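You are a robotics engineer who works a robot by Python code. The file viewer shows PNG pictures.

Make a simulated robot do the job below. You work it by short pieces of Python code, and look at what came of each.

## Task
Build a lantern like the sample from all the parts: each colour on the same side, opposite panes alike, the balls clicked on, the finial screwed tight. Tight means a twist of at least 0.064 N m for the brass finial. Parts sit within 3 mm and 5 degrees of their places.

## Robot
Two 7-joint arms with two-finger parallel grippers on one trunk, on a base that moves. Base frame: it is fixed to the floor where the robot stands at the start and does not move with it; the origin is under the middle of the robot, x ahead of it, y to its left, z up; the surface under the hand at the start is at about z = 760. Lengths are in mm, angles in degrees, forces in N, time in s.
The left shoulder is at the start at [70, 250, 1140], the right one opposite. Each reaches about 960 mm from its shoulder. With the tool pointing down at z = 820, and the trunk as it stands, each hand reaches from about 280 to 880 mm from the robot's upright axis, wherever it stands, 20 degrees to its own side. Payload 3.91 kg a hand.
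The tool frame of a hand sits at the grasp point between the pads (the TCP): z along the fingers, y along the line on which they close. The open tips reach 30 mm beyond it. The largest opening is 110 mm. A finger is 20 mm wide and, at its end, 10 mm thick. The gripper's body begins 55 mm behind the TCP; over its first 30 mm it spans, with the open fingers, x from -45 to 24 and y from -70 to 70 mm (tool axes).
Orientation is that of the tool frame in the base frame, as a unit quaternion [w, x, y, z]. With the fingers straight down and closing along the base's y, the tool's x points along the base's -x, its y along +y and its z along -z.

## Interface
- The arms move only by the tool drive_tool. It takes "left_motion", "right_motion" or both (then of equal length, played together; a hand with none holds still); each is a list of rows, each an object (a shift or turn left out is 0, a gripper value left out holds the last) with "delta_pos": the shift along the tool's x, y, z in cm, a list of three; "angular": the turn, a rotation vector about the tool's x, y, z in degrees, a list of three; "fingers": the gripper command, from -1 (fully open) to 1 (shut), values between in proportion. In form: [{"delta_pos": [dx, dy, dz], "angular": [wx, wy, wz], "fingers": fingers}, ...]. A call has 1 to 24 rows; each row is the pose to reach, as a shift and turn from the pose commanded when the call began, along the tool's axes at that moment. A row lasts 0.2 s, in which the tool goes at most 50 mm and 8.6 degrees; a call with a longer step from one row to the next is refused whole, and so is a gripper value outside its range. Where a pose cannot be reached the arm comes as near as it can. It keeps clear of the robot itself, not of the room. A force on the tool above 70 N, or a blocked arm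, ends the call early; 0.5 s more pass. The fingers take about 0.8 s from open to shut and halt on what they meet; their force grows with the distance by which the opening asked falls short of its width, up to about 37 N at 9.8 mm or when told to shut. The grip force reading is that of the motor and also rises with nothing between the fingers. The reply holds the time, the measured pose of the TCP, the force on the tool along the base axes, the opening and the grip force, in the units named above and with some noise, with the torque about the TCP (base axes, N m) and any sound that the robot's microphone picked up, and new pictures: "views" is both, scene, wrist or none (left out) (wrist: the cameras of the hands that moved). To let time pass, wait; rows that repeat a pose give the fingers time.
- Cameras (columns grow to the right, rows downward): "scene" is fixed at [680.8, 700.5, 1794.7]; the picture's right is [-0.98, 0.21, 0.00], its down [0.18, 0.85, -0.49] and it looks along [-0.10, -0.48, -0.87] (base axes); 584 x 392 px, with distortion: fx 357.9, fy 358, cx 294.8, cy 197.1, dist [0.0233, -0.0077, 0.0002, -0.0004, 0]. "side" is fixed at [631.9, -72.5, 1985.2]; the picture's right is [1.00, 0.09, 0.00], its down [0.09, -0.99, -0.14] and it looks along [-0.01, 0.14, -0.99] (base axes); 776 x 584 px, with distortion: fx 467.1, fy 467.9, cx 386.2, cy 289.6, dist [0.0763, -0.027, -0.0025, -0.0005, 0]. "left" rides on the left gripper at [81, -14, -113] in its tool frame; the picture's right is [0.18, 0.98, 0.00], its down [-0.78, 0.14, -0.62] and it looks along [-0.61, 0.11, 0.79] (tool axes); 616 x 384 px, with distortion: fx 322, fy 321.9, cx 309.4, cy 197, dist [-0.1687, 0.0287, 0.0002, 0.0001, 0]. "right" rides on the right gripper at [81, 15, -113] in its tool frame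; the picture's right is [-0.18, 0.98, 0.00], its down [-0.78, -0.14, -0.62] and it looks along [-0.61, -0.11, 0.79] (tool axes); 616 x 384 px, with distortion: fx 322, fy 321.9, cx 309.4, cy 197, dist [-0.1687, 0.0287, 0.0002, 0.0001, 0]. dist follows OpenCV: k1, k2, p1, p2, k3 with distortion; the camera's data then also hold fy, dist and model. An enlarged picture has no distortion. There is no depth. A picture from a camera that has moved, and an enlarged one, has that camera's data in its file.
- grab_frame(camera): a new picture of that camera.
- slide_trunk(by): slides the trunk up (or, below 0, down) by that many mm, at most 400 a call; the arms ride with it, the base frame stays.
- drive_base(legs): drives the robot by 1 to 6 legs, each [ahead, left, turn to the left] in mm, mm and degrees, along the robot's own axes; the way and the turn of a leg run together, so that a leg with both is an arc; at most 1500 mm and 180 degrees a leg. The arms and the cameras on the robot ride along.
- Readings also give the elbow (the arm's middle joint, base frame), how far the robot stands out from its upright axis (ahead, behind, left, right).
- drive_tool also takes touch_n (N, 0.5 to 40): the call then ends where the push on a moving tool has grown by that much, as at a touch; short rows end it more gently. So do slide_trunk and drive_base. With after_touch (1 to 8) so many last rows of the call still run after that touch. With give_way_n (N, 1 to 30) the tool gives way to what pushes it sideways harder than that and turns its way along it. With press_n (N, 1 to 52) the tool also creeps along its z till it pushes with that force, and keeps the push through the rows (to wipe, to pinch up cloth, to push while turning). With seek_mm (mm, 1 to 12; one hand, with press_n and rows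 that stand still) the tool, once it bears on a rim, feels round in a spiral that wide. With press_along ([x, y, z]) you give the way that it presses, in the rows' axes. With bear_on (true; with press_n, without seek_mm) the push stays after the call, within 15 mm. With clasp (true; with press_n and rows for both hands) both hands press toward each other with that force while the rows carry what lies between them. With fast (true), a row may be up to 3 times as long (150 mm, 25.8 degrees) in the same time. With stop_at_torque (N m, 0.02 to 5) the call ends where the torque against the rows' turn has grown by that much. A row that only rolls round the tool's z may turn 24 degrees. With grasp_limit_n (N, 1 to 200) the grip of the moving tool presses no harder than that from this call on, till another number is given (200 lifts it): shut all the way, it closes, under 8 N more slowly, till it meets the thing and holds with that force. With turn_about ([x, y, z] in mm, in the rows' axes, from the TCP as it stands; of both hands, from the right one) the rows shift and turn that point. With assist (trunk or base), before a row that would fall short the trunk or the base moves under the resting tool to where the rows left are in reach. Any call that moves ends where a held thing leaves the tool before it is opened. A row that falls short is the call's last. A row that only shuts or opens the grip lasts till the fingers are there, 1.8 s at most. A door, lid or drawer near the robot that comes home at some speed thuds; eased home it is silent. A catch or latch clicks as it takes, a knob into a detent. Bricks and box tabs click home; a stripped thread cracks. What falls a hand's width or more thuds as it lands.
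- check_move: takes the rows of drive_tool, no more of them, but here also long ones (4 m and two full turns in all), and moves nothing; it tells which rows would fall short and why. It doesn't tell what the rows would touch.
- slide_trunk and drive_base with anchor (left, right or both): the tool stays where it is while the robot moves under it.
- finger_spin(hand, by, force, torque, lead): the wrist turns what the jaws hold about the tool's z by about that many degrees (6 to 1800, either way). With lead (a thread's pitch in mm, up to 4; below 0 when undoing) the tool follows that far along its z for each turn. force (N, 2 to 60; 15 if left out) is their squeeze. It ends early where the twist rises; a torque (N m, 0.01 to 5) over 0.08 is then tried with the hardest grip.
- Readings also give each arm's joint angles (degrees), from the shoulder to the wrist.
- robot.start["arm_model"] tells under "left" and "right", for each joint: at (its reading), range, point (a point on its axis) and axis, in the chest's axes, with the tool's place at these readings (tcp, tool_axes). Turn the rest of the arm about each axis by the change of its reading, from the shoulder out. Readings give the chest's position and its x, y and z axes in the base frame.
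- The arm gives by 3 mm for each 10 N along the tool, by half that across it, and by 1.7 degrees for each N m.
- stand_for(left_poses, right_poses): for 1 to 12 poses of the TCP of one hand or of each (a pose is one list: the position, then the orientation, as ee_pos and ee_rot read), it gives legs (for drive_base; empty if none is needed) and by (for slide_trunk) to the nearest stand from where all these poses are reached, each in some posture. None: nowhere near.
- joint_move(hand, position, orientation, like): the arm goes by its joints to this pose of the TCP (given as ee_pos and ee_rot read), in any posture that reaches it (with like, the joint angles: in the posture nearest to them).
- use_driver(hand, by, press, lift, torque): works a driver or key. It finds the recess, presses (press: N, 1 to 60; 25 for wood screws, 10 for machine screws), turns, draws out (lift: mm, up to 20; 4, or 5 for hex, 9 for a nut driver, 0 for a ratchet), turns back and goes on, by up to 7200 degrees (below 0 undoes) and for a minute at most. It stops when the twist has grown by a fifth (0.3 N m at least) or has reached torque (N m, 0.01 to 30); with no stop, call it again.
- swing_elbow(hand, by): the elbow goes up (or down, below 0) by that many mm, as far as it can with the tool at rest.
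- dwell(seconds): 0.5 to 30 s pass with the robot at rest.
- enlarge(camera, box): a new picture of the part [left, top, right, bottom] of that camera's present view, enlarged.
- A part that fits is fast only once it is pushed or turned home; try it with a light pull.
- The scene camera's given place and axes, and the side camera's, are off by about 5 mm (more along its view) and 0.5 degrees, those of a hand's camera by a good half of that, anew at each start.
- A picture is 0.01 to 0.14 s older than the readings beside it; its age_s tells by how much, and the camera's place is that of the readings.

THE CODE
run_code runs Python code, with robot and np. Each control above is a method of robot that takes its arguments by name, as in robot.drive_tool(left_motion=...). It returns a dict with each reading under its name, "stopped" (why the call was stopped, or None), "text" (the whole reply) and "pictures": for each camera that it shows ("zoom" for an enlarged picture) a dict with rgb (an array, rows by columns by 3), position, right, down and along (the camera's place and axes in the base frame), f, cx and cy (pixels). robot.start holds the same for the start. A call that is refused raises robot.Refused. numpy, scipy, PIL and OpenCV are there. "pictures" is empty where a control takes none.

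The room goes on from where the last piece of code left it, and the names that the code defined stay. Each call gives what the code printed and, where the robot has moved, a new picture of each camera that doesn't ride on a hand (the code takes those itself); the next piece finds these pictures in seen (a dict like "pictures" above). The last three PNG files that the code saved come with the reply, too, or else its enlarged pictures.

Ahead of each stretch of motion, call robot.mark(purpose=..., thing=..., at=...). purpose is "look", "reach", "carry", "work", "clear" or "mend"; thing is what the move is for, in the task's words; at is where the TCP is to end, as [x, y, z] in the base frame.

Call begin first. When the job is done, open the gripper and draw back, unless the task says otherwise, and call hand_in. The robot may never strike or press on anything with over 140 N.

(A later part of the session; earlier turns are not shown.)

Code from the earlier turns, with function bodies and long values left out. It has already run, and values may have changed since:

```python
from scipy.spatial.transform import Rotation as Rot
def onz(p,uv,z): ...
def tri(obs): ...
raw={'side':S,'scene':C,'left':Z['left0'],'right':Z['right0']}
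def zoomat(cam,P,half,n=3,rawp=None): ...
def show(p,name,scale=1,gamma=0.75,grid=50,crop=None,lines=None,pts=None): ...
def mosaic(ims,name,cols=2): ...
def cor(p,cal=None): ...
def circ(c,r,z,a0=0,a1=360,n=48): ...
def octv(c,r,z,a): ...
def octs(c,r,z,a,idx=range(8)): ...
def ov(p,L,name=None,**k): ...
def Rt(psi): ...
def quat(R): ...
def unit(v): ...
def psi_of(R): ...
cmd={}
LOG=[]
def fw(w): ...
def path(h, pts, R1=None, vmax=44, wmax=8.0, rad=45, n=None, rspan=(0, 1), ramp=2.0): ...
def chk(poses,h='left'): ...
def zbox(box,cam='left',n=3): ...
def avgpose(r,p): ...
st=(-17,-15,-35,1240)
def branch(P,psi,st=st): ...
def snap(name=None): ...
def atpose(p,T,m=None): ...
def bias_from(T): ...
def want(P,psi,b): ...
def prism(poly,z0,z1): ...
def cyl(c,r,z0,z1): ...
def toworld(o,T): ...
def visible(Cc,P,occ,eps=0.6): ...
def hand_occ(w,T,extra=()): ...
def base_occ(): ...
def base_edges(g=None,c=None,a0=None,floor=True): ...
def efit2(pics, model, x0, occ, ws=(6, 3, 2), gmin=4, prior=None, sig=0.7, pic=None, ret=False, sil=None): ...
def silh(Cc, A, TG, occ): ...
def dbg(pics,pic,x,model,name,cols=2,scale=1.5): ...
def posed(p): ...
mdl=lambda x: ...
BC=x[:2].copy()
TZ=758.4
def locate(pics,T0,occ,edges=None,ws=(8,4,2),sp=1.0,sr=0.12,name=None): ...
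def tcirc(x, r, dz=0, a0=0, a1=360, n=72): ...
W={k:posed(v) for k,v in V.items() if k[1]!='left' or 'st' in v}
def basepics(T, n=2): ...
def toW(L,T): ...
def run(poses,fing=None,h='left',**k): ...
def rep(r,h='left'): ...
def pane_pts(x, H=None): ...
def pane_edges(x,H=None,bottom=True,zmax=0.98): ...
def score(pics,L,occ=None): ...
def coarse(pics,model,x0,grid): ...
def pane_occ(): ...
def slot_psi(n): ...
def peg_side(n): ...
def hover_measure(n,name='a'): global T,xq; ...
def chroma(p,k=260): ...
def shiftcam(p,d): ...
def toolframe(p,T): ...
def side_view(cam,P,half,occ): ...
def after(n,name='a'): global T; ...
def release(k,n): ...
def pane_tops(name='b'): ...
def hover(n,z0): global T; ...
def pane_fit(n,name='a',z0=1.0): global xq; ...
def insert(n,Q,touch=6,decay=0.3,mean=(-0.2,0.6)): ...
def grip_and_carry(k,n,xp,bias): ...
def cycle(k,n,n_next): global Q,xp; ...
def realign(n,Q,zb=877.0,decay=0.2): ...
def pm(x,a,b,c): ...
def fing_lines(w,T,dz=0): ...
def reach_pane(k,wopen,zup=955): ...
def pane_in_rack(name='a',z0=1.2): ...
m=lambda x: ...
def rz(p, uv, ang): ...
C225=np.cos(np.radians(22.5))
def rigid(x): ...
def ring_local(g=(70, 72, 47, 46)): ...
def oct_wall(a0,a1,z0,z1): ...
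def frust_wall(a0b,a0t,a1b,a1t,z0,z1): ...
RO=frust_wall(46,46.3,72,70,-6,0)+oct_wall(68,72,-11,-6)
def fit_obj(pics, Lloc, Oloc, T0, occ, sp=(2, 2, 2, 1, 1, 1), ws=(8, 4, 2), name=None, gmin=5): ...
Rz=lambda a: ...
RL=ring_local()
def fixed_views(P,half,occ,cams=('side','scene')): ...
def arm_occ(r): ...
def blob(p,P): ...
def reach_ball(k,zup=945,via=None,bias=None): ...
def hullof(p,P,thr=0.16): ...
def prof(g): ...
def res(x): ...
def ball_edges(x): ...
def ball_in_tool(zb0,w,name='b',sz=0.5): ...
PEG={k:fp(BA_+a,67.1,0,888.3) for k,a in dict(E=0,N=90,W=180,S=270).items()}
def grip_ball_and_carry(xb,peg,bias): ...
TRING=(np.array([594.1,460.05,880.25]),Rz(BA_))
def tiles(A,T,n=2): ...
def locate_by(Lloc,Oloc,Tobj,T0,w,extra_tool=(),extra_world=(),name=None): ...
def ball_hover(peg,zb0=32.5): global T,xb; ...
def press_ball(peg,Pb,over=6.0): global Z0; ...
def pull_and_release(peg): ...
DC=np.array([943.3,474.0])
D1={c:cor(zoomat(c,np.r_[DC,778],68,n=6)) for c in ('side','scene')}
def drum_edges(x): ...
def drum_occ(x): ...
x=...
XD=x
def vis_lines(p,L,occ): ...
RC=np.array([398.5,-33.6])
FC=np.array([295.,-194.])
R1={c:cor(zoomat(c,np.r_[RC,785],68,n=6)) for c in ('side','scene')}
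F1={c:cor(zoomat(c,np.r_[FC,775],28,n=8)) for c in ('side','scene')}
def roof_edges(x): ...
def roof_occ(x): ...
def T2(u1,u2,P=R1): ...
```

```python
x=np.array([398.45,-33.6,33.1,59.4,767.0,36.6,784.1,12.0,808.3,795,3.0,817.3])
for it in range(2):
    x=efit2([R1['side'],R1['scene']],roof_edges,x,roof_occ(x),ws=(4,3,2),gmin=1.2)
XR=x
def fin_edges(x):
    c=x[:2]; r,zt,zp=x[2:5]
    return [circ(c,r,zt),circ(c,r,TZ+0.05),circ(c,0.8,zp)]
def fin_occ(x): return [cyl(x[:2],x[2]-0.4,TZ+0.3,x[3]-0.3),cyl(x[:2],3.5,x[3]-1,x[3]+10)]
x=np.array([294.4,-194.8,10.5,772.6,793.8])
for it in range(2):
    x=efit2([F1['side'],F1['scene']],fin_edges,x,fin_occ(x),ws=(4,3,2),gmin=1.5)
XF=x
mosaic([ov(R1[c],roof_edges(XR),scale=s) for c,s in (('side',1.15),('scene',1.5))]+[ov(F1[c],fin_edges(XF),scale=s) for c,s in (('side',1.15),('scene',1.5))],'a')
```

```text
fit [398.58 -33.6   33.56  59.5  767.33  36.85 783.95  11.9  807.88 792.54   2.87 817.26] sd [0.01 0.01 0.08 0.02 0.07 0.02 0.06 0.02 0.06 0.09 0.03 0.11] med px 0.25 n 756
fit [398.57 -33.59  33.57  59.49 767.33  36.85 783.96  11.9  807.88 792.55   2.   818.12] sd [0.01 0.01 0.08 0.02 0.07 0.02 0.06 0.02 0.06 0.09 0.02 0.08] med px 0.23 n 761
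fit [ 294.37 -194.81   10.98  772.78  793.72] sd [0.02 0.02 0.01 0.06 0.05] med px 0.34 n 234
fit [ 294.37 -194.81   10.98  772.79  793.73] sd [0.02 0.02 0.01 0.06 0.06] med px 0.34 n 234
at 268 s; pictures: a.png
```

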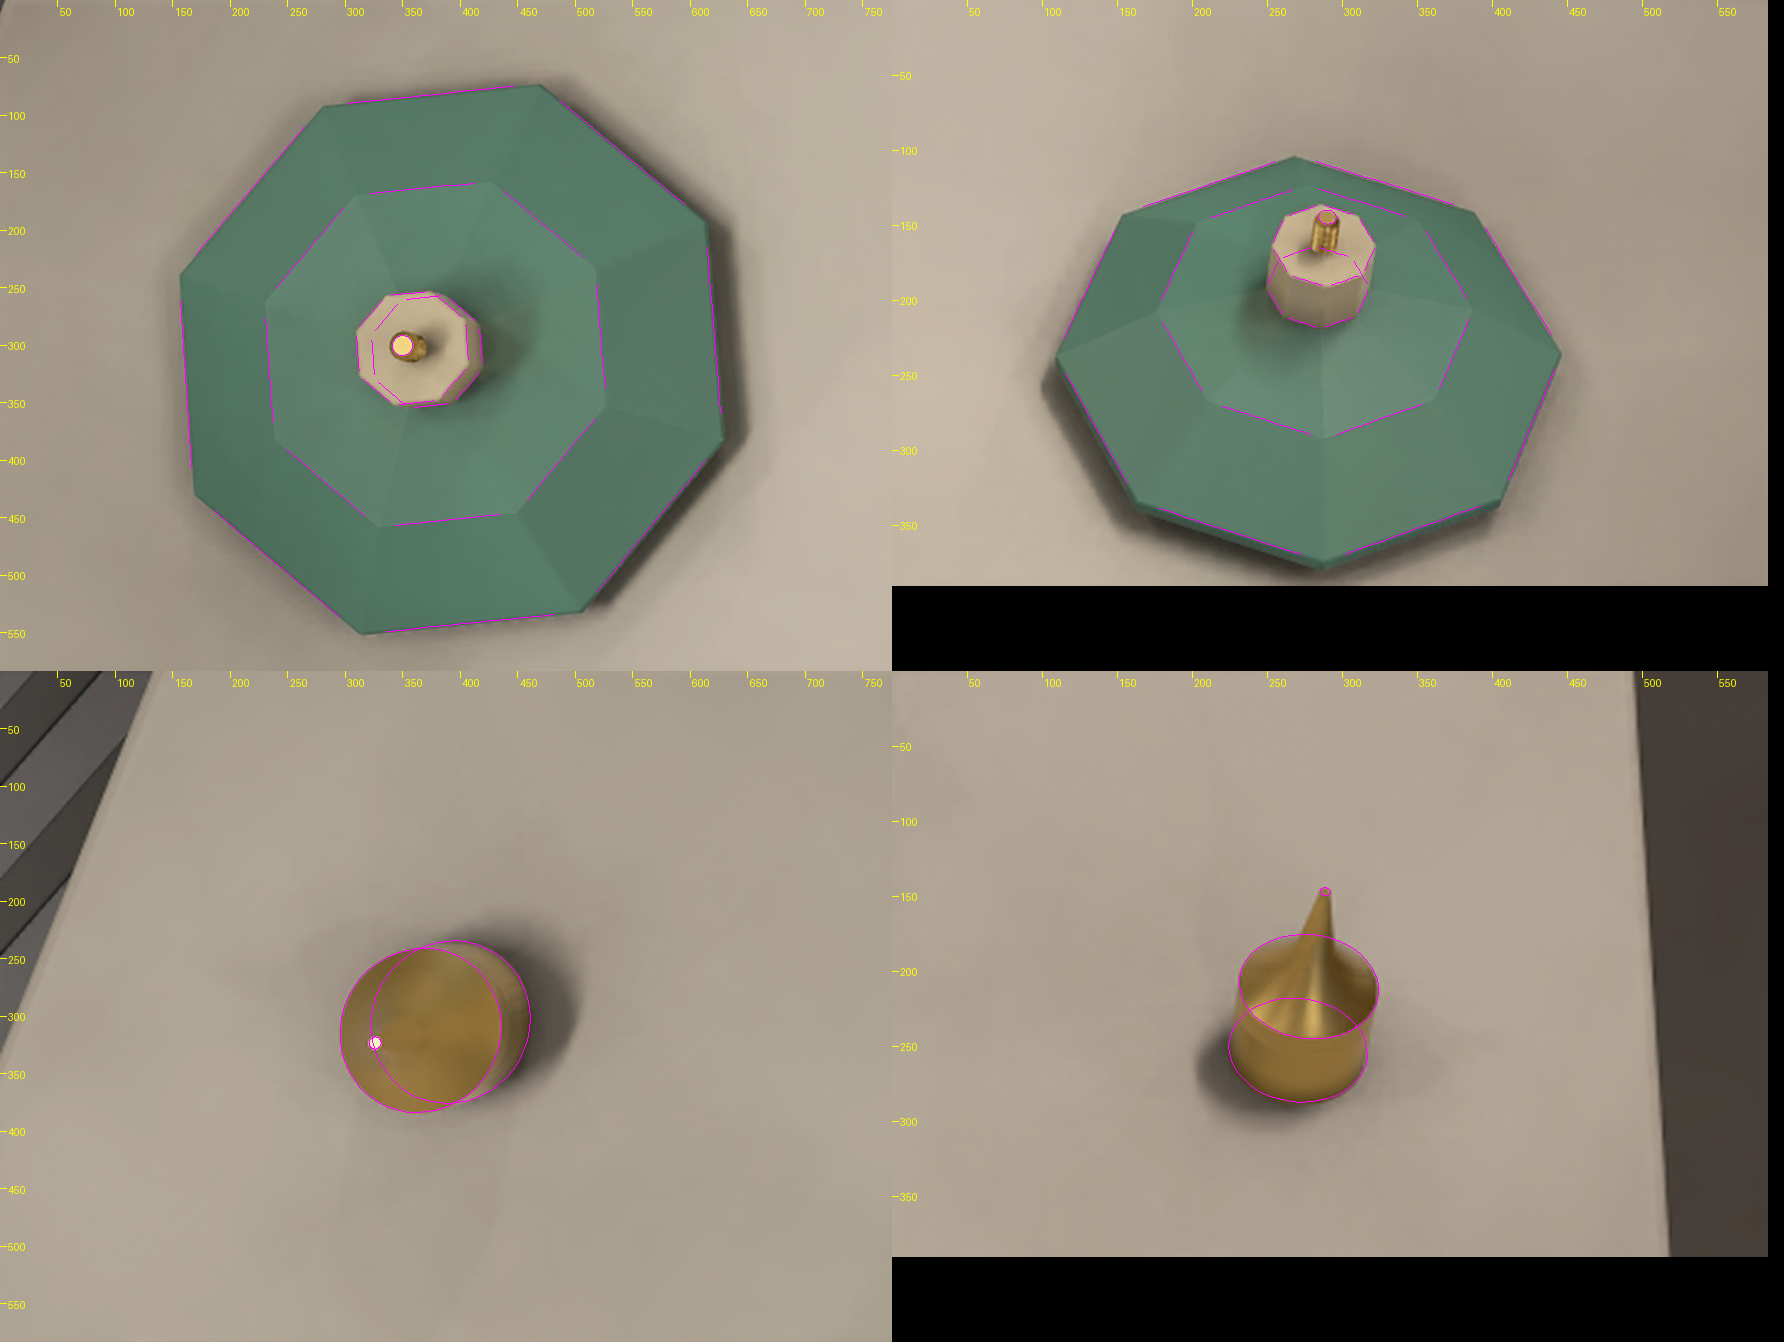

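```python
print(st)
st0=(-19.,-13.5,-35.,1228.)
tg={'drum':([943.07,473.36,805],-53.58),'drumhi':([943.07,473.36,880],-53.58),'drumpl':([594.1,460,922],-65.34),'roof':([398.6,-33.6,824],-78.93),'roof2':([398.6,-33.6,824],-33.93),'roofpl':([594.1,460,985],-65.34),'fin':([294.4,-194.8,791],-80),'finpl':([594.1,460,1000],-65)}
def tryb(P,psi,s):
    try: return branch(P,psi,s)
    except Exception as e: return None
for d in (0,100,150,205,250):
  for dz in (0,):
    s=(st0[0]+d*np.cos(np.radians(72)),st0[1]+d*np.sin(np.radians(72)),-35.,st0[3]+dz); print('d',d,np.round(s))
    for k,(P,psi) in tg.items(): print('   ',k,tryb(P,psi,s))
q=quat(Rt(-53.58))
print(robot.stand_for(left_poses=[[943.07,473.36,805]+list(map(float,q)),[943.07,473.36,880]+list(map(float,q))]))
```

```text
(-17, -15, -35, 1240)
d 0 [ -19.  -14.  -35. 1228.]
    drum None
    drumhi None
    drumpl (32, array([ 53., 115., -89.,  99., 101., -56., -49.]), np.float64(56.0), 1318)
    roof (14, array([  87.,   49., -130.,  130.,   59.,  -61.,   47.]), np.float64(68.0), 1204)
    roof2 (14, array([  89.,   48., -132.,  130.,   59.,  -59.,   93.]), np.float64(66.0), 1213)
    roofpl (28, array([ 70., 119., -89., 101.,  96., -72., -49.]), np.float64(72.0), 1287)
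    fin (28, array([  76.,   19., -118.,  116.,   62.,  -68.,   61.]), np.float64(82.0), 1127)
    finpl (28, array([ 77., 119., -90., 101.,  94., -78., -48.]), np.float64(78.0), 1267)
d 100 [  12.   82.  -35. 1228.]
    drum None
    drumhi None
    drumpl (30, array([ 24., 117., -70., 114., 101., -43., -32.]), np.float64(44.0), 1380)
    roof (21, array([ 60.,  40., -94., 123.,  57., -83.,  42.]), np.float64(98.0), 1067)
    roof2 (21, array([ 60.,  40., -94., 123.,  57., -83.,  87.]), np.float64(98.0), 1067)
    roofpl (28, array([ 57., 118., -80., 116.,  96., -66., -33.]), np.float64(66.0), 1326)
    fin (33, array([  62.,   10., -100.,  102.,   60.,  -82.,   52.]), np.float64(102.0), 1042)
    finpl (28, array([ 58., 119., -79., 116.,  96., -68., -33.]), np.float64(68.0), 1325)
d 150 [  27.  129.  -35. 1228.]
    drum None
    drumhi (26, array([  78.,   60., -110.,   28.,  114.,  -72.,  -54.]), np.float64(62.0), 1179)
    drumpl (24, array([ 103.,  116., -117.,  120.,   77.,  -79.,  -24.]), np.float64(86.0), 1184)
    roof (26, array([  83.,   27., -119.,  118.,   68.,  -65.,   54.]), np.float64(76.0), 1175)
    roof2 (26, array([  84.,   26., -121.,  118.,   68.,  -64.,  100.]), np.float64(74.0), 1184)
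    roofpl (22, array([ 17., 125., -58., 122., 106., -44., -28.]), np.float64(42.0), 1438)
    fin (27, array([ 56.,   4., -93.,  94.,  56., -88.,  47.]), np.float64(112.0), 1006)
    finpl (22, array([ 30., 123., -62., 122., 102., -53., -26.]), np.float64(52.0), 1407)
d 205 [  44.  181.  -35. 1228.]
    drum (31, array([  74.,   57., -115.,   33.,  120.,  -63.,  -48.]), np.float64(54.0), 1157)
    drumhi (41, array([  78.,   64., -103.,   43.,  104.,  -71.,  -41.]), np.float64(70.0), 1187)
    drumpl (18, array([ 18., 113., -58., 126.,  87., -47.,  -9.]), np.float64(50.0), 1365)
    roof (32, array([  80.,   20., -115.,  112.,   70.,  -68.,   54.]), np.float64(80.0), 1157)
    roof2 (32, array([  79.,   20., -113.,  112.,   69.,  -70.,   98.]), np.float64(82.0), 1148)
    roofpl (16, array([ 13., 124., -50., 128., 101., -44., -16.]), np.float64(44.0), 1437)
    fin (19, array([ 55.,  -4., -90.,  84.,  55., -89.,  43.]), np.float64(116.0), 1000)
    finpl (16, array([ 26., 120., -55., 128.,  98., -54., -15.]), np.float64(54.0), 1403)
d 250 [  58.  224.  -35. 1228.]
    drum (41, array([ 58.,  59., -75.,  43.,  88., -71., -37.]), np.float64(84.0), 1119)
    drumhi (45, array([  79.,   65., -102.,   52.,  100.,  -70.,  -33.]), np.float64(72.0), 1191)
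    drumpl (14, array([ 13., 110., -50., 130.,  83., -51.,   1.]), np.float64(54.0), 1349)
    roof (38, array([  76.,   15., -109.,  106.,   70.,  -73.,   52.]), np.float64(86.0), 1130)
    roof2 (38, array([  76.,   15., -109.,  106.,   70.,  -73.,   97.]), np.float64(86.0), 1130)
    roofpl (12, array([ 23., 115., -50., 132.,  92., -57.,  -4.]), np.float64(58.0), 1376)
    fin (13, array([ 56., -10., -90.,  75.,  56., -87.,  41.]), np.float64(116.0), 1010)
    finpl (12, array([ 27., 116., -51., 132.,  94., -60.,  -5.]), np.float64(60.0), 1376)
{'stopped': None, 'text': 'legs: [[150.0, 225.0, 0.0]]\nby: 0.0', 'legs': [[150.0, 225.0, 0.0]], 'by': 0.0, 'pictures': {}}
at 268 s; pictures: scene, side
```

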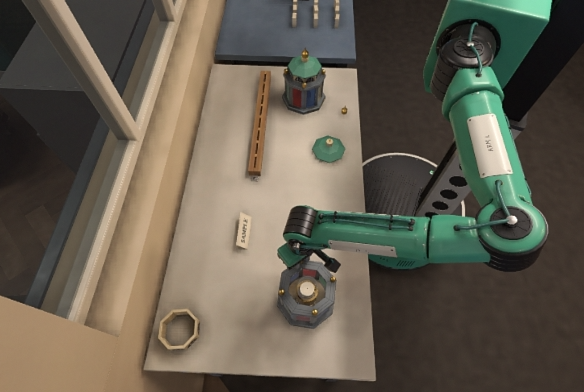

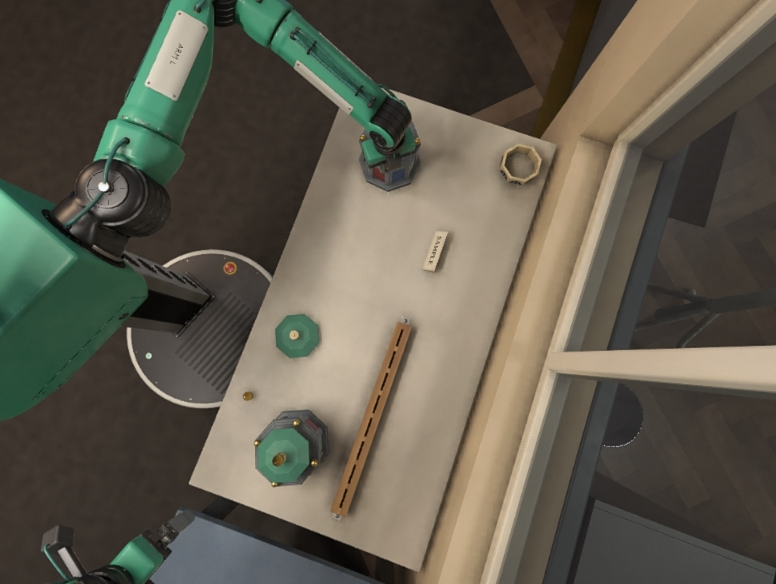

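```python
WL={c:cor(zoomat(c,np.array([1040,500,850]),260,n=3)) for c in ('side','scene')}
e=np.array([np.cos(np.radians(-20.3)),np.sin(np.radians(-20.3))]); t=np.array([-e[1],e[0]])
L=[np.array([np.r_[DC+e*n_+t*s,z] for s in np.linspace(-250,150,30)]) for n_,z in ((80,TZ),(80,950))]
mosaic([ov(WL['side'],L,scale=1.15),ov(WL['scene'],L,scale=1.5)],'a')
```

```text
at 268 s; pictures: a.png
```

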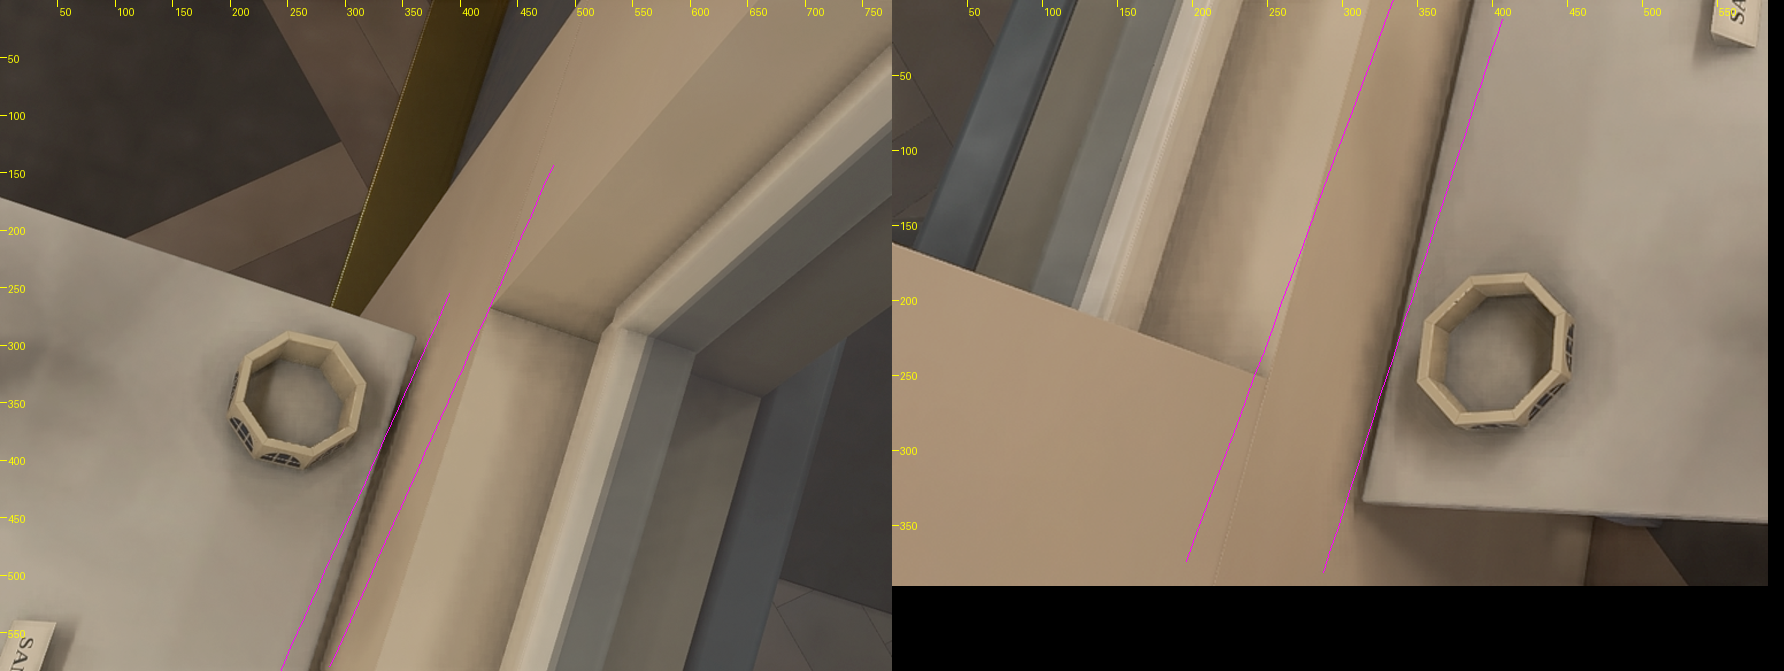

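```python
sc_=T2((490,308),(1268,378),WL); print('sill corner',sc_)
tc=T2((415,337),(1363,500),WL); print('table corner',tc)
zs=sc_[0][2]
a=onz(WL['side'],np.array([377,668])/1.15,zs); b=onz(WL['scene'],np.array([1370-892,0])/1.5,zs); print(a,b)
a2=onz(WL['side'],np.array([308,668])/1.15,TZ); b2=onz(WL['scene'],np.array([1476-892,0])/1.5,TZ); print(a2,b2)
d=unit(np.ravel(a)[:2]-sc_[0][:2]); WN=np.array([-d[1],d[0]]); print('wall normal',np.degrees(np.arctan2(WN[1],WN[0])),'wall from drum',(sc_[0][:2]-XD[:2])@WN,'table edge',(tc[0][:2]-XD[:2])@WN)
print(robot.start['arm_model']['left'])
```

```text
sill corner (array([1041.54,  492.22,  920.22]), [0.22, 0.22])
table corner (array([1044.32,  547.5 ,  756.57]), [0.36, 0.36])
[972.6  221.93 920.22] [979.68 255.11 920.22]
[969.93 260.94 758.4 ] [951.3  190.27 758.4 ]
wall normal -14.30984640386856 wall from drum 90.76186624361371 table edge 79.7888455400201
{'at': [-14.89, 124.72, 26.9, 110.46, 124.16, -85.73, 32.07], 'range': [[-66.0, 170.0], [-23.0, 147.0], [-147.0, 147.0], [2.0, 144.0], [-164.0, 164.0], [-115.0, 115.0], [-172.0, 172.0]], 'point': [[66.2, 173.5, 0.7], [66.2, 249.1, 0.8], [83.6, 347.6, 66.9], [143.2, 572.5, 224.0], [252.7, 523.5, 227.3], [465.6, 390.5, 210.1], [466.0, 390.5, 155.1]], 'axis': [[0.0, -1.0, -0.0008], [0.9673, 0.0002, -0.2537], [-0.1445, -0.8215, -0.5516], [0.2516, 0.5086, -0.8234], [-0.8461, 0.5287, 0.0681], [-0.5301, -0.8479, -0.0037], [-0.0075, 0.0003, 1.0]], 'slides': [False, False, False, False, False, False, False], 'tcp': [467.0, 390.4, 20.1], 'tool_axes': [[-1.0, -0.001, -0.0075], [-0.001, 1.0, -0.0003], [0.0075, -0.0003, -1.0]]}
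at 268 s; pictures: none, as the robot has not moved
```

```python
robot.mark(purpose='reach',thing='drum with the windows',at=[943.1,473.4,806.0])
P,R=cmd['left']
ps=path('left',[[P[0],P[1],952],[739,338,945]],Rt(-8.58),rad=[14],vmax=34,ramp=2.5,rspan=(0.22,1.0)); t=chk(ps)
for p_,R_ in ps: print(p_,round(psi_of(R_),1))
assert 'every row' in t
r=run(ps,[None]*3+[-1.0]*(len(ps)-3))
print(r['robot x, y, heading'],r['chest position'],r['chest axes'])
```

```text
12 rows: every row is in reach
[595.61 394.18 916.1 ] -64.9
[595.61 394.18 927.8 ] -64.9
[598.49 393.05 946.52] -64.9
[615.63 386.33 951.02] -59.7
[633.77 379.22 950.14] -52.2
[651.92 372.12 949.25] -44.7
[670.06 365.01 948.37] -37.2
[688.2  357.9  947.48] -29.6
[706.34 350.79 946.59] -22.1
[724.49 343.69 945.71] -14.6
[735.37 339.42 945.18] -10.1
[739. 338. 945.] -8.6
t 271.4 P [738.9 337.3 945.6] psi -8.72 tilt [0.02 0.23] F [-0.9, -0.1, -0.5] T [-0.02, 0.01, 0.03] w 110.1 gf 0.0 q [83, 94, -96, 86, 91, -77, 18] d [-0.1 -0.7  0.6]
[-21.7, -12.0, -35.0] [-16.3, -14.8, 1225.9] [[0.819, -0.5738, -0.003], [0.5738, 0.819, -0.0017], [0.0034, -0.0004, 1.0]]
at 271 s; pictures: scene, side
```

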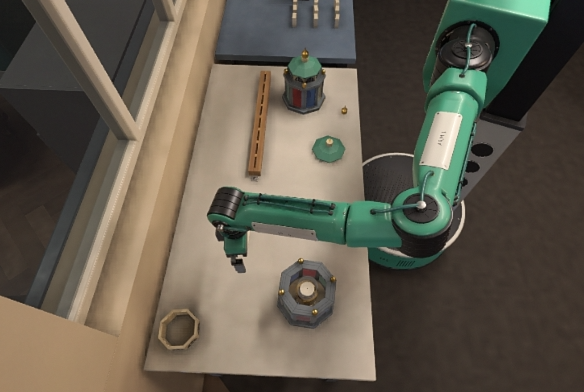

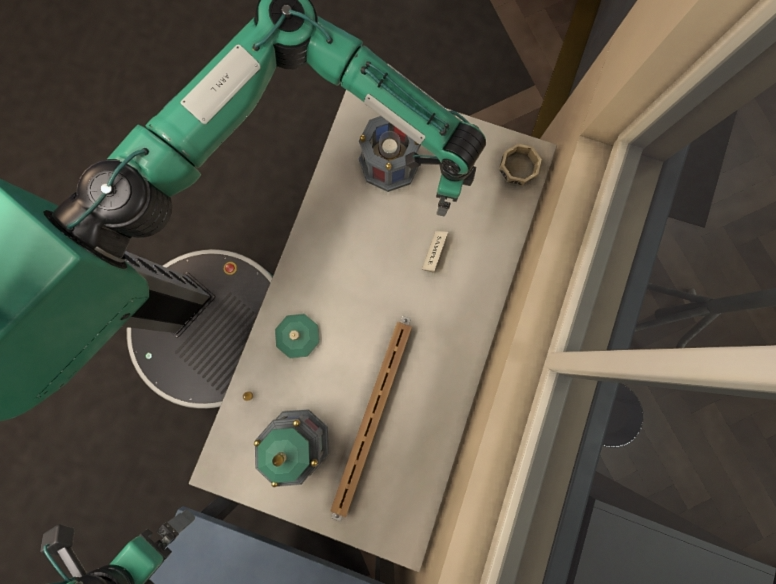

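```python
robot.mark(purpose='reach',thing='drum with the windows',at=[943.1,473.4,806.0])
r0=LOG[-1]; p0=np.array(r0['robot x, y, heading'])
r=robot.drive_base(legs=[[-58,198,0]]); print(r['text'])
p1=np.array(r['robot x, y, heading']); dR=Rz(p1[2]-p0[2])
P,R=cmd['left']; cmd['left']=(np.r_[p1[:2],0]+dR@(P-np.r_[p0[:2],0]),dR@R); rep(r); print(cmd['left'][0],psi_of(cmd['left'][1]))
snap('a')
```

```text
t: 273.7
left_ee_pos: [805.5, 530.6, 946.4]
left_ee_rot: [-0.001, 0.077, 0.997, 0.003]
left_force: [0.0, -0.7, -0.3]
left_wrist_torque: [0.02, 0.01, -0.01]
left_grip_width: 110.1
left_gripper_force: 0.1
left_joint angles: [83.1, 93.6, -96.4, 85.6, 91.2, -76.8, 18.2]
left_elbow: [472.9, 677.2, 1221.3]
right_ee_pos: [380.0, -191.9, 1228.6]
right_ee_rot: [-0.001, 0.302, 0.953, -0.001]
right_force: [0.5, -0.5, -0.6]
right_wrist_torque: [0.01, 0.03, 0.02]
right_grip_width: 110.1
right_gripper_force: 0.1
right_joint angles: [100.0, 33.0, -71.2, 109.4, -73.3, 109.6, -99.3]
right_elbow: [120.9, -425.6, 1290.2]
trunk travel left (down, up): [-660.0, 280.0]
robot x, y, heading: [49.2, 186.4, -35.2]
stands out: [534.0, 290.0, 791.0, 528.0]
chest position: [48.1, 180.0, 1224.1]
chest axes: [[0.8177, -0.5756, -0.003], [0.5756, 0.8177, -0.0012], [0.0032, -0.0008, 1.0]]
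t 273.7 P [805.5 530.6 946.4] psi -8.83 tilt [-0.09  0.35] F [0.0, -0.7, -0.3] T [0.02, 0.01, -0.01] w 110.1 gf 0.1 q [83, 94, -96, 86, 91, -77, 18] d [-5.62 -3.14  1.4 ]
[811.12 533.74 945.  ] -8.779999999999987
cam-derived TCP [804.68 530.94 945.99] d [-6.44 -2.8   0.99] [ 0.38  0.08 -0.16]
at 274 s; pictures: scene, side, a.png
```

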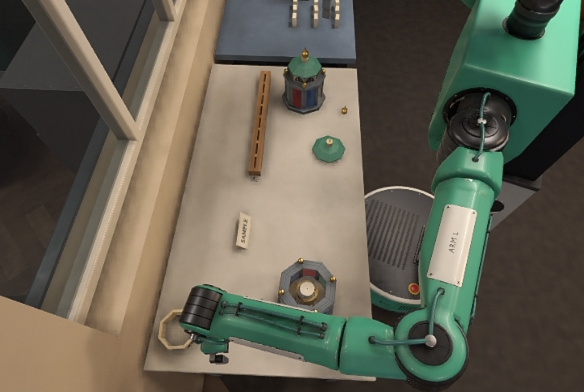

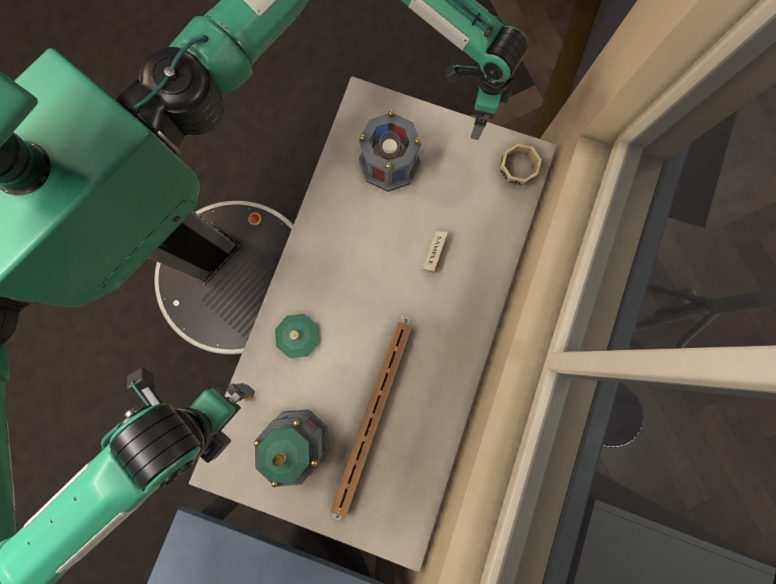

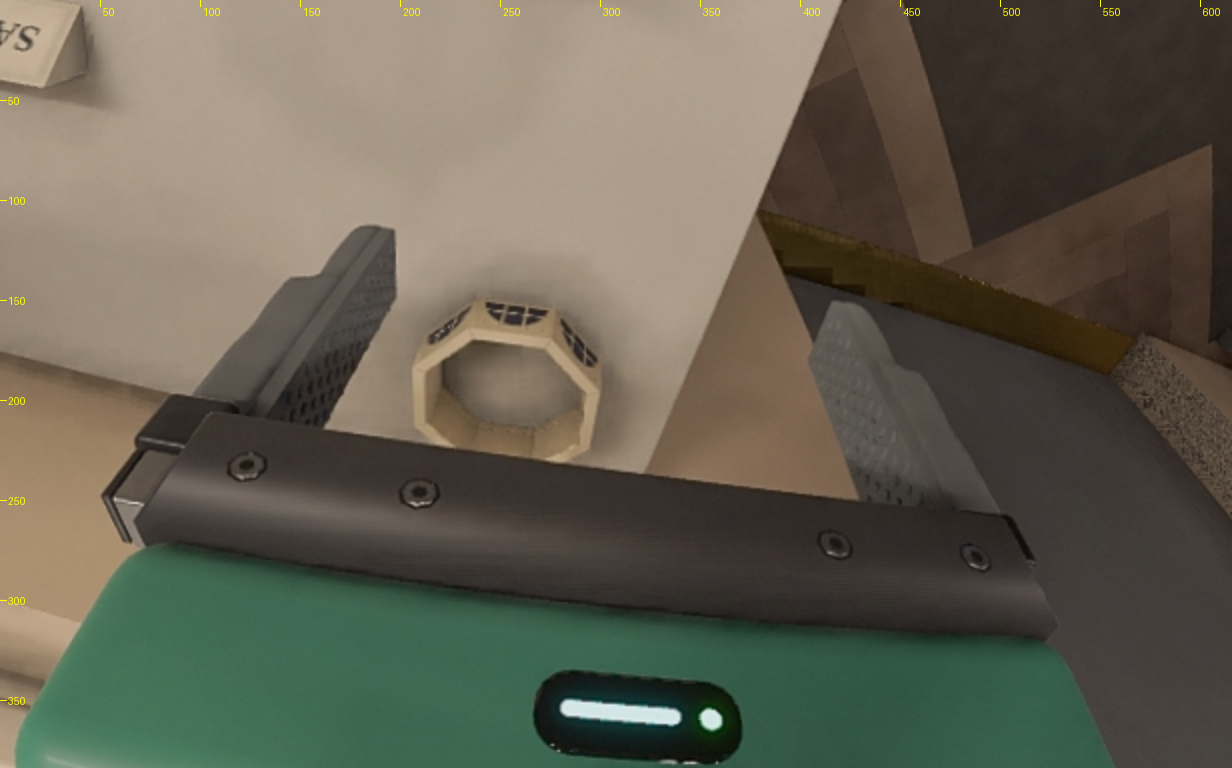

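```python
cmd['left']=(np.array([805.2,531.2,945.6]),Rt(-8.8))
DH=35.4
DLo=octs([0,0],53.05,0,0)+octs([0,0],45.65,-0.6,0)+octs([0,0],53.05,-30.2,0)+octs([0,0],45.65,-DH,0)
DO=oct_wall(42.2,49.0,-30.2,-0.0)+oct_wall(42.2,45.5,-DH,-30)
TD=(np.array([943.07,473.36,793.9]),Rz(13.92))
T0=avgpose(LOG[-1],raw['left'])
z=atpose(zbox([195,135,315,245],n=4),T0)
Tf=fit_obj([z],DLo,DO,TD,hand_occ(110,T0)+[toworld(o,TD) for o in oct_wall(42.5,48.7,-29.9,-0.9)],sp=(3,3,1,.1,.1,1),ws=(10,5,2))
print(Tf[0]-TD[0]); ov(z,toW(DLo,Tf),'a',scale=1.3)
```

```text
fit [ 0.75 -0.11 -0.58  0.1   0.09  0.25] sd [0.18 0.07 0.27 0.08 0.08 0.23] med px 0.32 n 104
[ 0.75 -0.11 -0.58]
at 274 s; pictures: a.png
```

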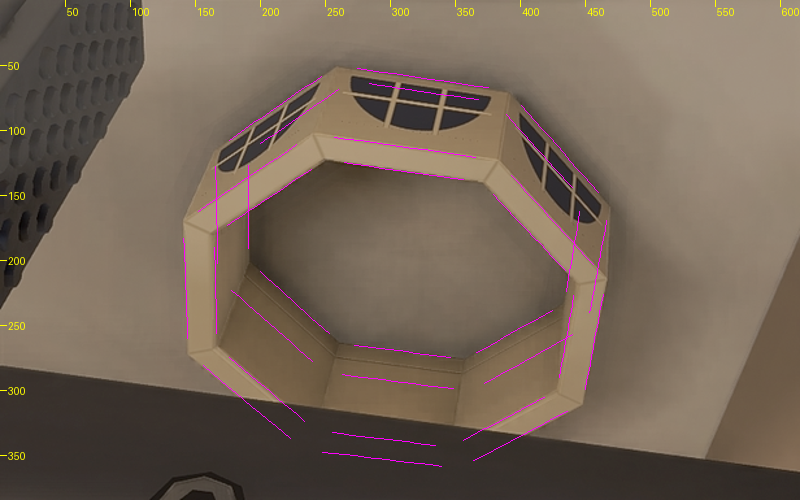

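```python
robot.mark(purpose='reach',thing='drum with the windows',at=[943.1,473.4,804.0])
Pc=np.array([943.2,473.4,830.0])
ps=path('left',[Pc+[-3,1,48],Pc],Rt(-8.58),rad=[50],vmax=34,ramp=3.0); t=chk(ps)
assert 'every row' in t
r=run(ps); snap()
T0=avgpose(LOG[-1],raw['left'])
T=locate_by(DLo,DO,TD,T0,110,name='a')
```

```text
9 rows: every row is in reach
t 275.8 P [945.7 472.1 830.6] psi -8.83 tilt [-0.1   0.24] F [-1.4, 0.3, 0.0] T [0.02, -0.03, 0.03] w 110.1 gf 0.1 q [71, 63, -97, 42, 102, -68, 3] d [ 2.5 -1.3  0.6]
cam-derived TCP [944.27 474.04 829.37] d [ 1.07  0.64 -0.63] [ 0.35  0.24 -0.32]
fit [1.26 0.58 0.16 0.14 0.12 0.08] sd [0.03 0.03 0.06 0.06 0.05 0.08] med px 0.35 n 190
located [943.64 472.58 829.83] psi -8.94 tilt [-0.05  0.15] bias [ 0.44 -0.82 -0.17] [ 0.15  0.05 -0.36]
at 276 s; pictures: scene, side, a.png
```

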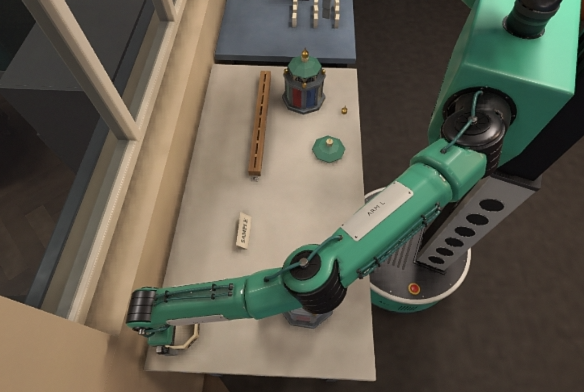

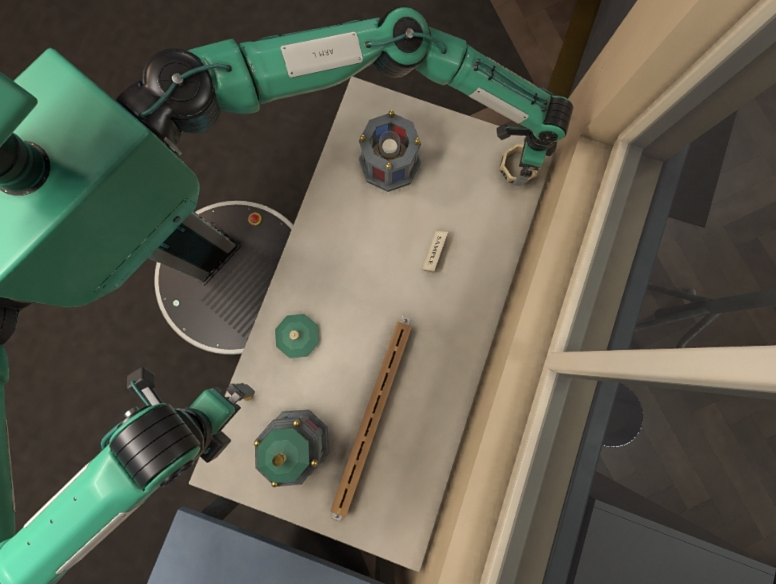

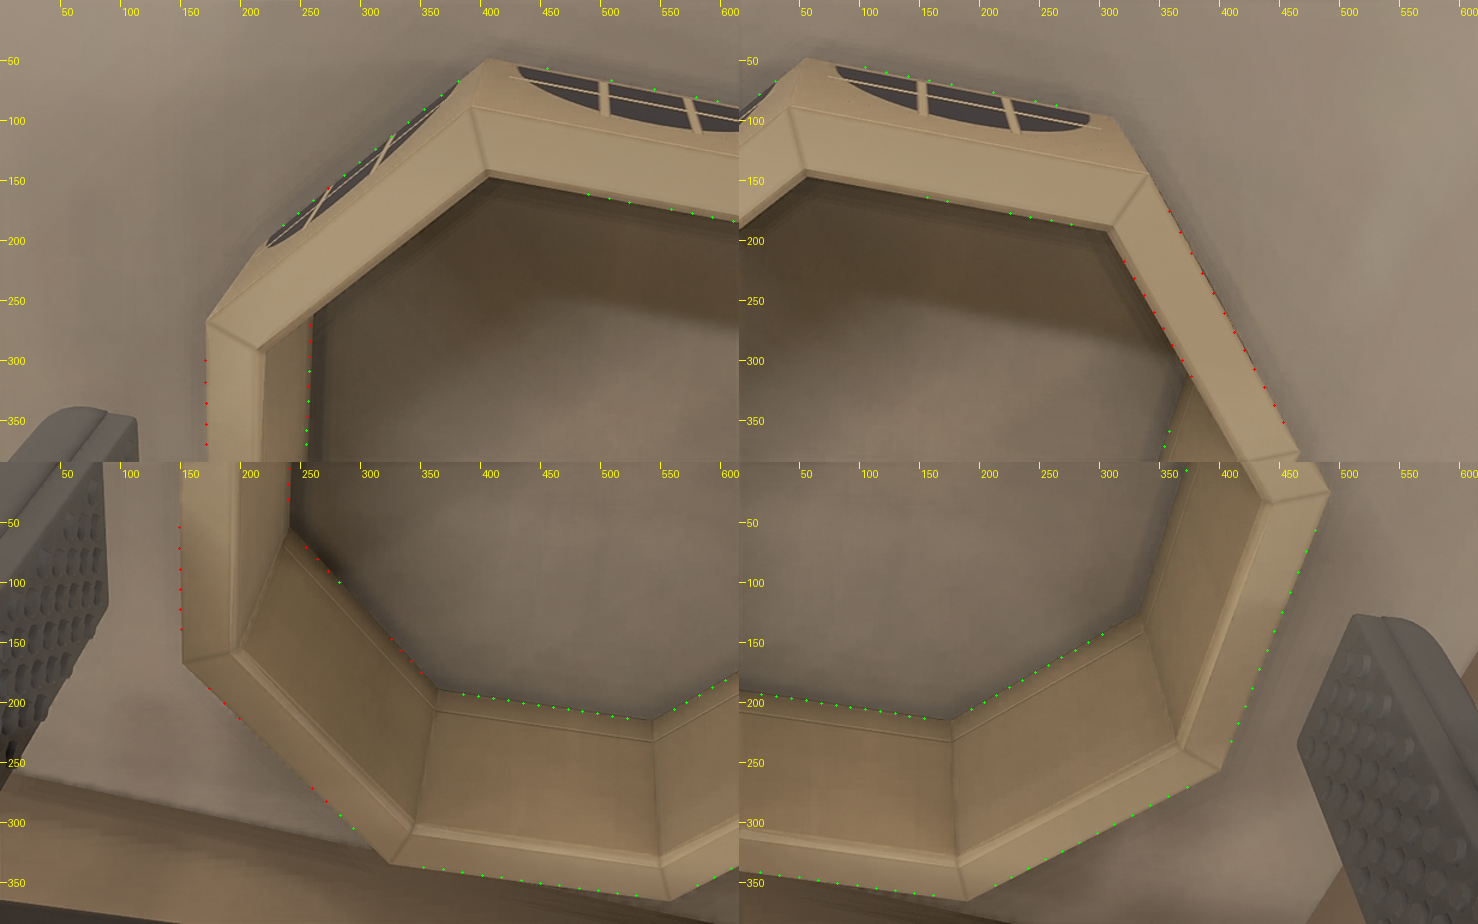

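```python
b=bias_from(T); Pc,Rc=want([943.07,473.36,804.0],-8.58,b)
ps=path('left',[Pc],Rc,n=3,ramp=1.2)
r=run(ps+[(Pc,Rc)]*2,[None]*3+[fw(103),1.0])
assert 94<r['left_grip_width']<99.5
robot.mark(purpose='carry',thing='drum onto the top ring',at=[594.1,460.0,920.5])
Pb,Rb=want([594.1,460.05,931.5],-20.34,(np.array([0.3,-1.0,0]),b[1]))
ps=path('left',[[Pc[0]-8,Pc[1],900],[760,466,975],Pb+[0,0,42],Pb],Rb,rad=[50,70,22],vmax=34,ramp=3.4); t=chk(ps)
for p_,R_ in ps: print(p_,round(np.linalg.norm(p_[:2]-BC)),round(p_[2]-45.6))
```

```text
t 278.0 P [944.3 472.8 803.6] psi -8.37 tilt [-0.21  0.25] F [0.0, -0.1, -0.8] T [0.06, 0.01, 0.02] w 97.4 gf 36.4 q [67, 61, -95, 37, 104, -66, 1] d [ 1.67 -1.38 -0.57]
    ['left_mean force: [0.08, 0.19, 0.6]']
18 rows: every row is in reach
[942.23 474.18 808.89] 348 763
[941.05 474.18 823.03] 347 777
[939.09 474.18 846.6 ] 345 801
[930.85 473.9  877.43] 337 832
[910.82 473.03 902.35] 317 857
[884.39 471.82 920.54] 291 875
[855.26 470.46 934.09] 261 888
[825.73 469.08 946.77] 232 901
[795.62 467.73 957.99] 202 912
[764.52 466.48 966.09] 171 920
[732.8  465.33 971.28] 139 926
[700.76 464.26 973.85] 107 928
[668.61 463.28 974.18] 75 929
[636.45 462.32 973.88] 42 928
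[604.83 461.38 970.76] 11 925
[594.39 461.07 950.4 ] 1 905
[593.8  461.05 936.23] 1 891
[593.8  461.05 931.5 ] 1 886
at 278 s; pictures: scene, side
```

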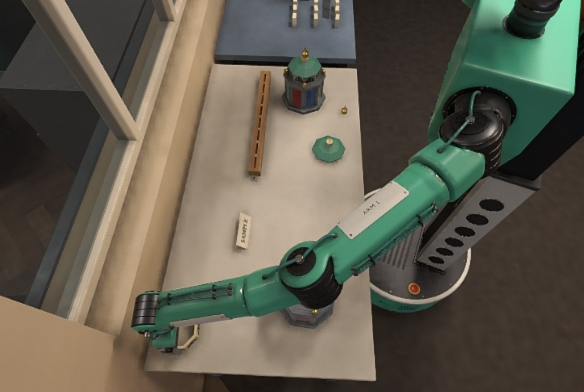

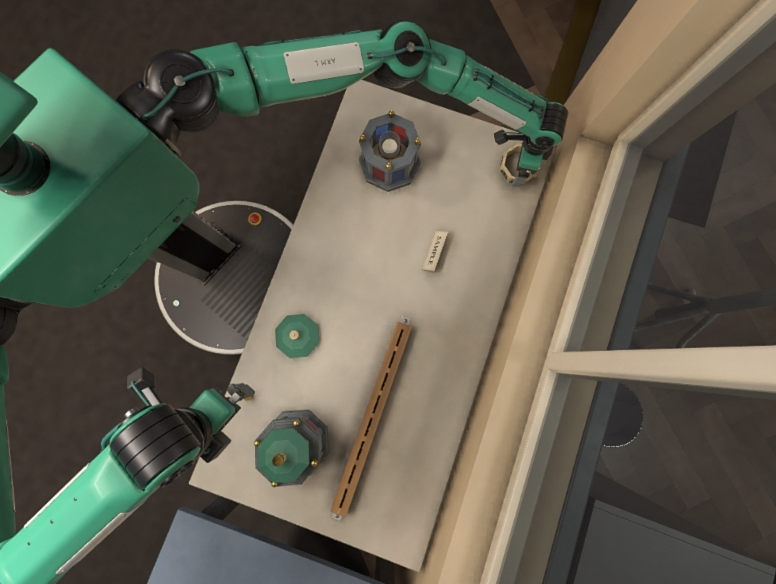

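```python
assert 'every row' in t
r=run(ps); snap()
T0=avgpose(LOG[-1],raw['left'])
# drum in the tool: top at tool z=10, flats square to y
Rdt=Rt(-8.58).T@Rz(13.92); TDt=(np.array([0,0,10.1]),Rdt)
def compose(A,B): return A[0]+A[1]@B[0],A[1]@B[1]
def inv(A): return -A[1].T@A[0],A[1].T
Td0=compose(T0,TDt)
hp=[atpose(q,T0) for q in tiles(np.vstack(toW(DLo,Td0)),T0)]
DOs=oct_wall(42.5,48.7,-29.9,-0.9)+oct_wall(42.5,45.2,-DH+0.3,-29)
Td=fit_obj(hp,DLo,DO,Td0,hand_occ(97.4,T0)+[toworld(o,Td0) for o in DOs],sp=(1.5,1.5,1,.5,.5,.5),name='b')
TDt=compose(inv(T0),Td); print('drum in tool',TDt[0],np.degrees(Rot.from_matrix(TDt[1]@Rdt.T).as_rotvec()))
balls=[cyl(PEG[k],8,879,898) for k in PEG]
T=locate_by(RL,RO,TRING,T0,97.4,[toworld(o,TDt) for o in oct_wall(41.5,49.6,-30.8,0.5)+oct_wall(41.5,46.2,-DH-0.5,-29)],balls,name='a')
Td=compose(T,TDt); print('drum',Td[0]-np.r_[TRING[0][:2],0],np.degrees(Rot.from_matrix(Td[1]).as_rotvec()))
```

```text
t 282.1 P [592.6 461.1 933. ] psi -19.92 tilt [ 0.09 -0.13] F [-0.3, -0.2, -1.7] T [0.01, 0.0, 0.05] w 97.4 gf 36.7 q [81, 111, -102, 128, 80, -72, 33] d [-1.2   0.05  1.5 ]
cam-derived TCP [593.43 461.63 932.32] d [-0.37  0.58  0.82] [0.05 0.05 0.05]
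fit [-0.07  0.19 -0.72 -0.27 -0.11 -0.02] sd [0.04 0.04 0.09 0.05 0.05 0.1 ] med px 0.33 n 161
drum in tool [ 0.13  0.15 10.82] [ 0.22 -0.19  0.02]
fit [-0.15  0.25  0.07  0.01 -0.03  0.01] sd [0.04 0.05 0.07 0.09 0.08 0.08] med px 0.22 n 103
located [593.19 461.12 932.59] psi -19.94 tilt [ 0.01 -0.13] bias [-0.61  0.07  1.09] [0.03 0.03 0.04]
drum [ -0.98   1.24 921.78] [-0.4  -0.11  2.54]
at 282 s; pictures: scene, side, b.png, a.png
```

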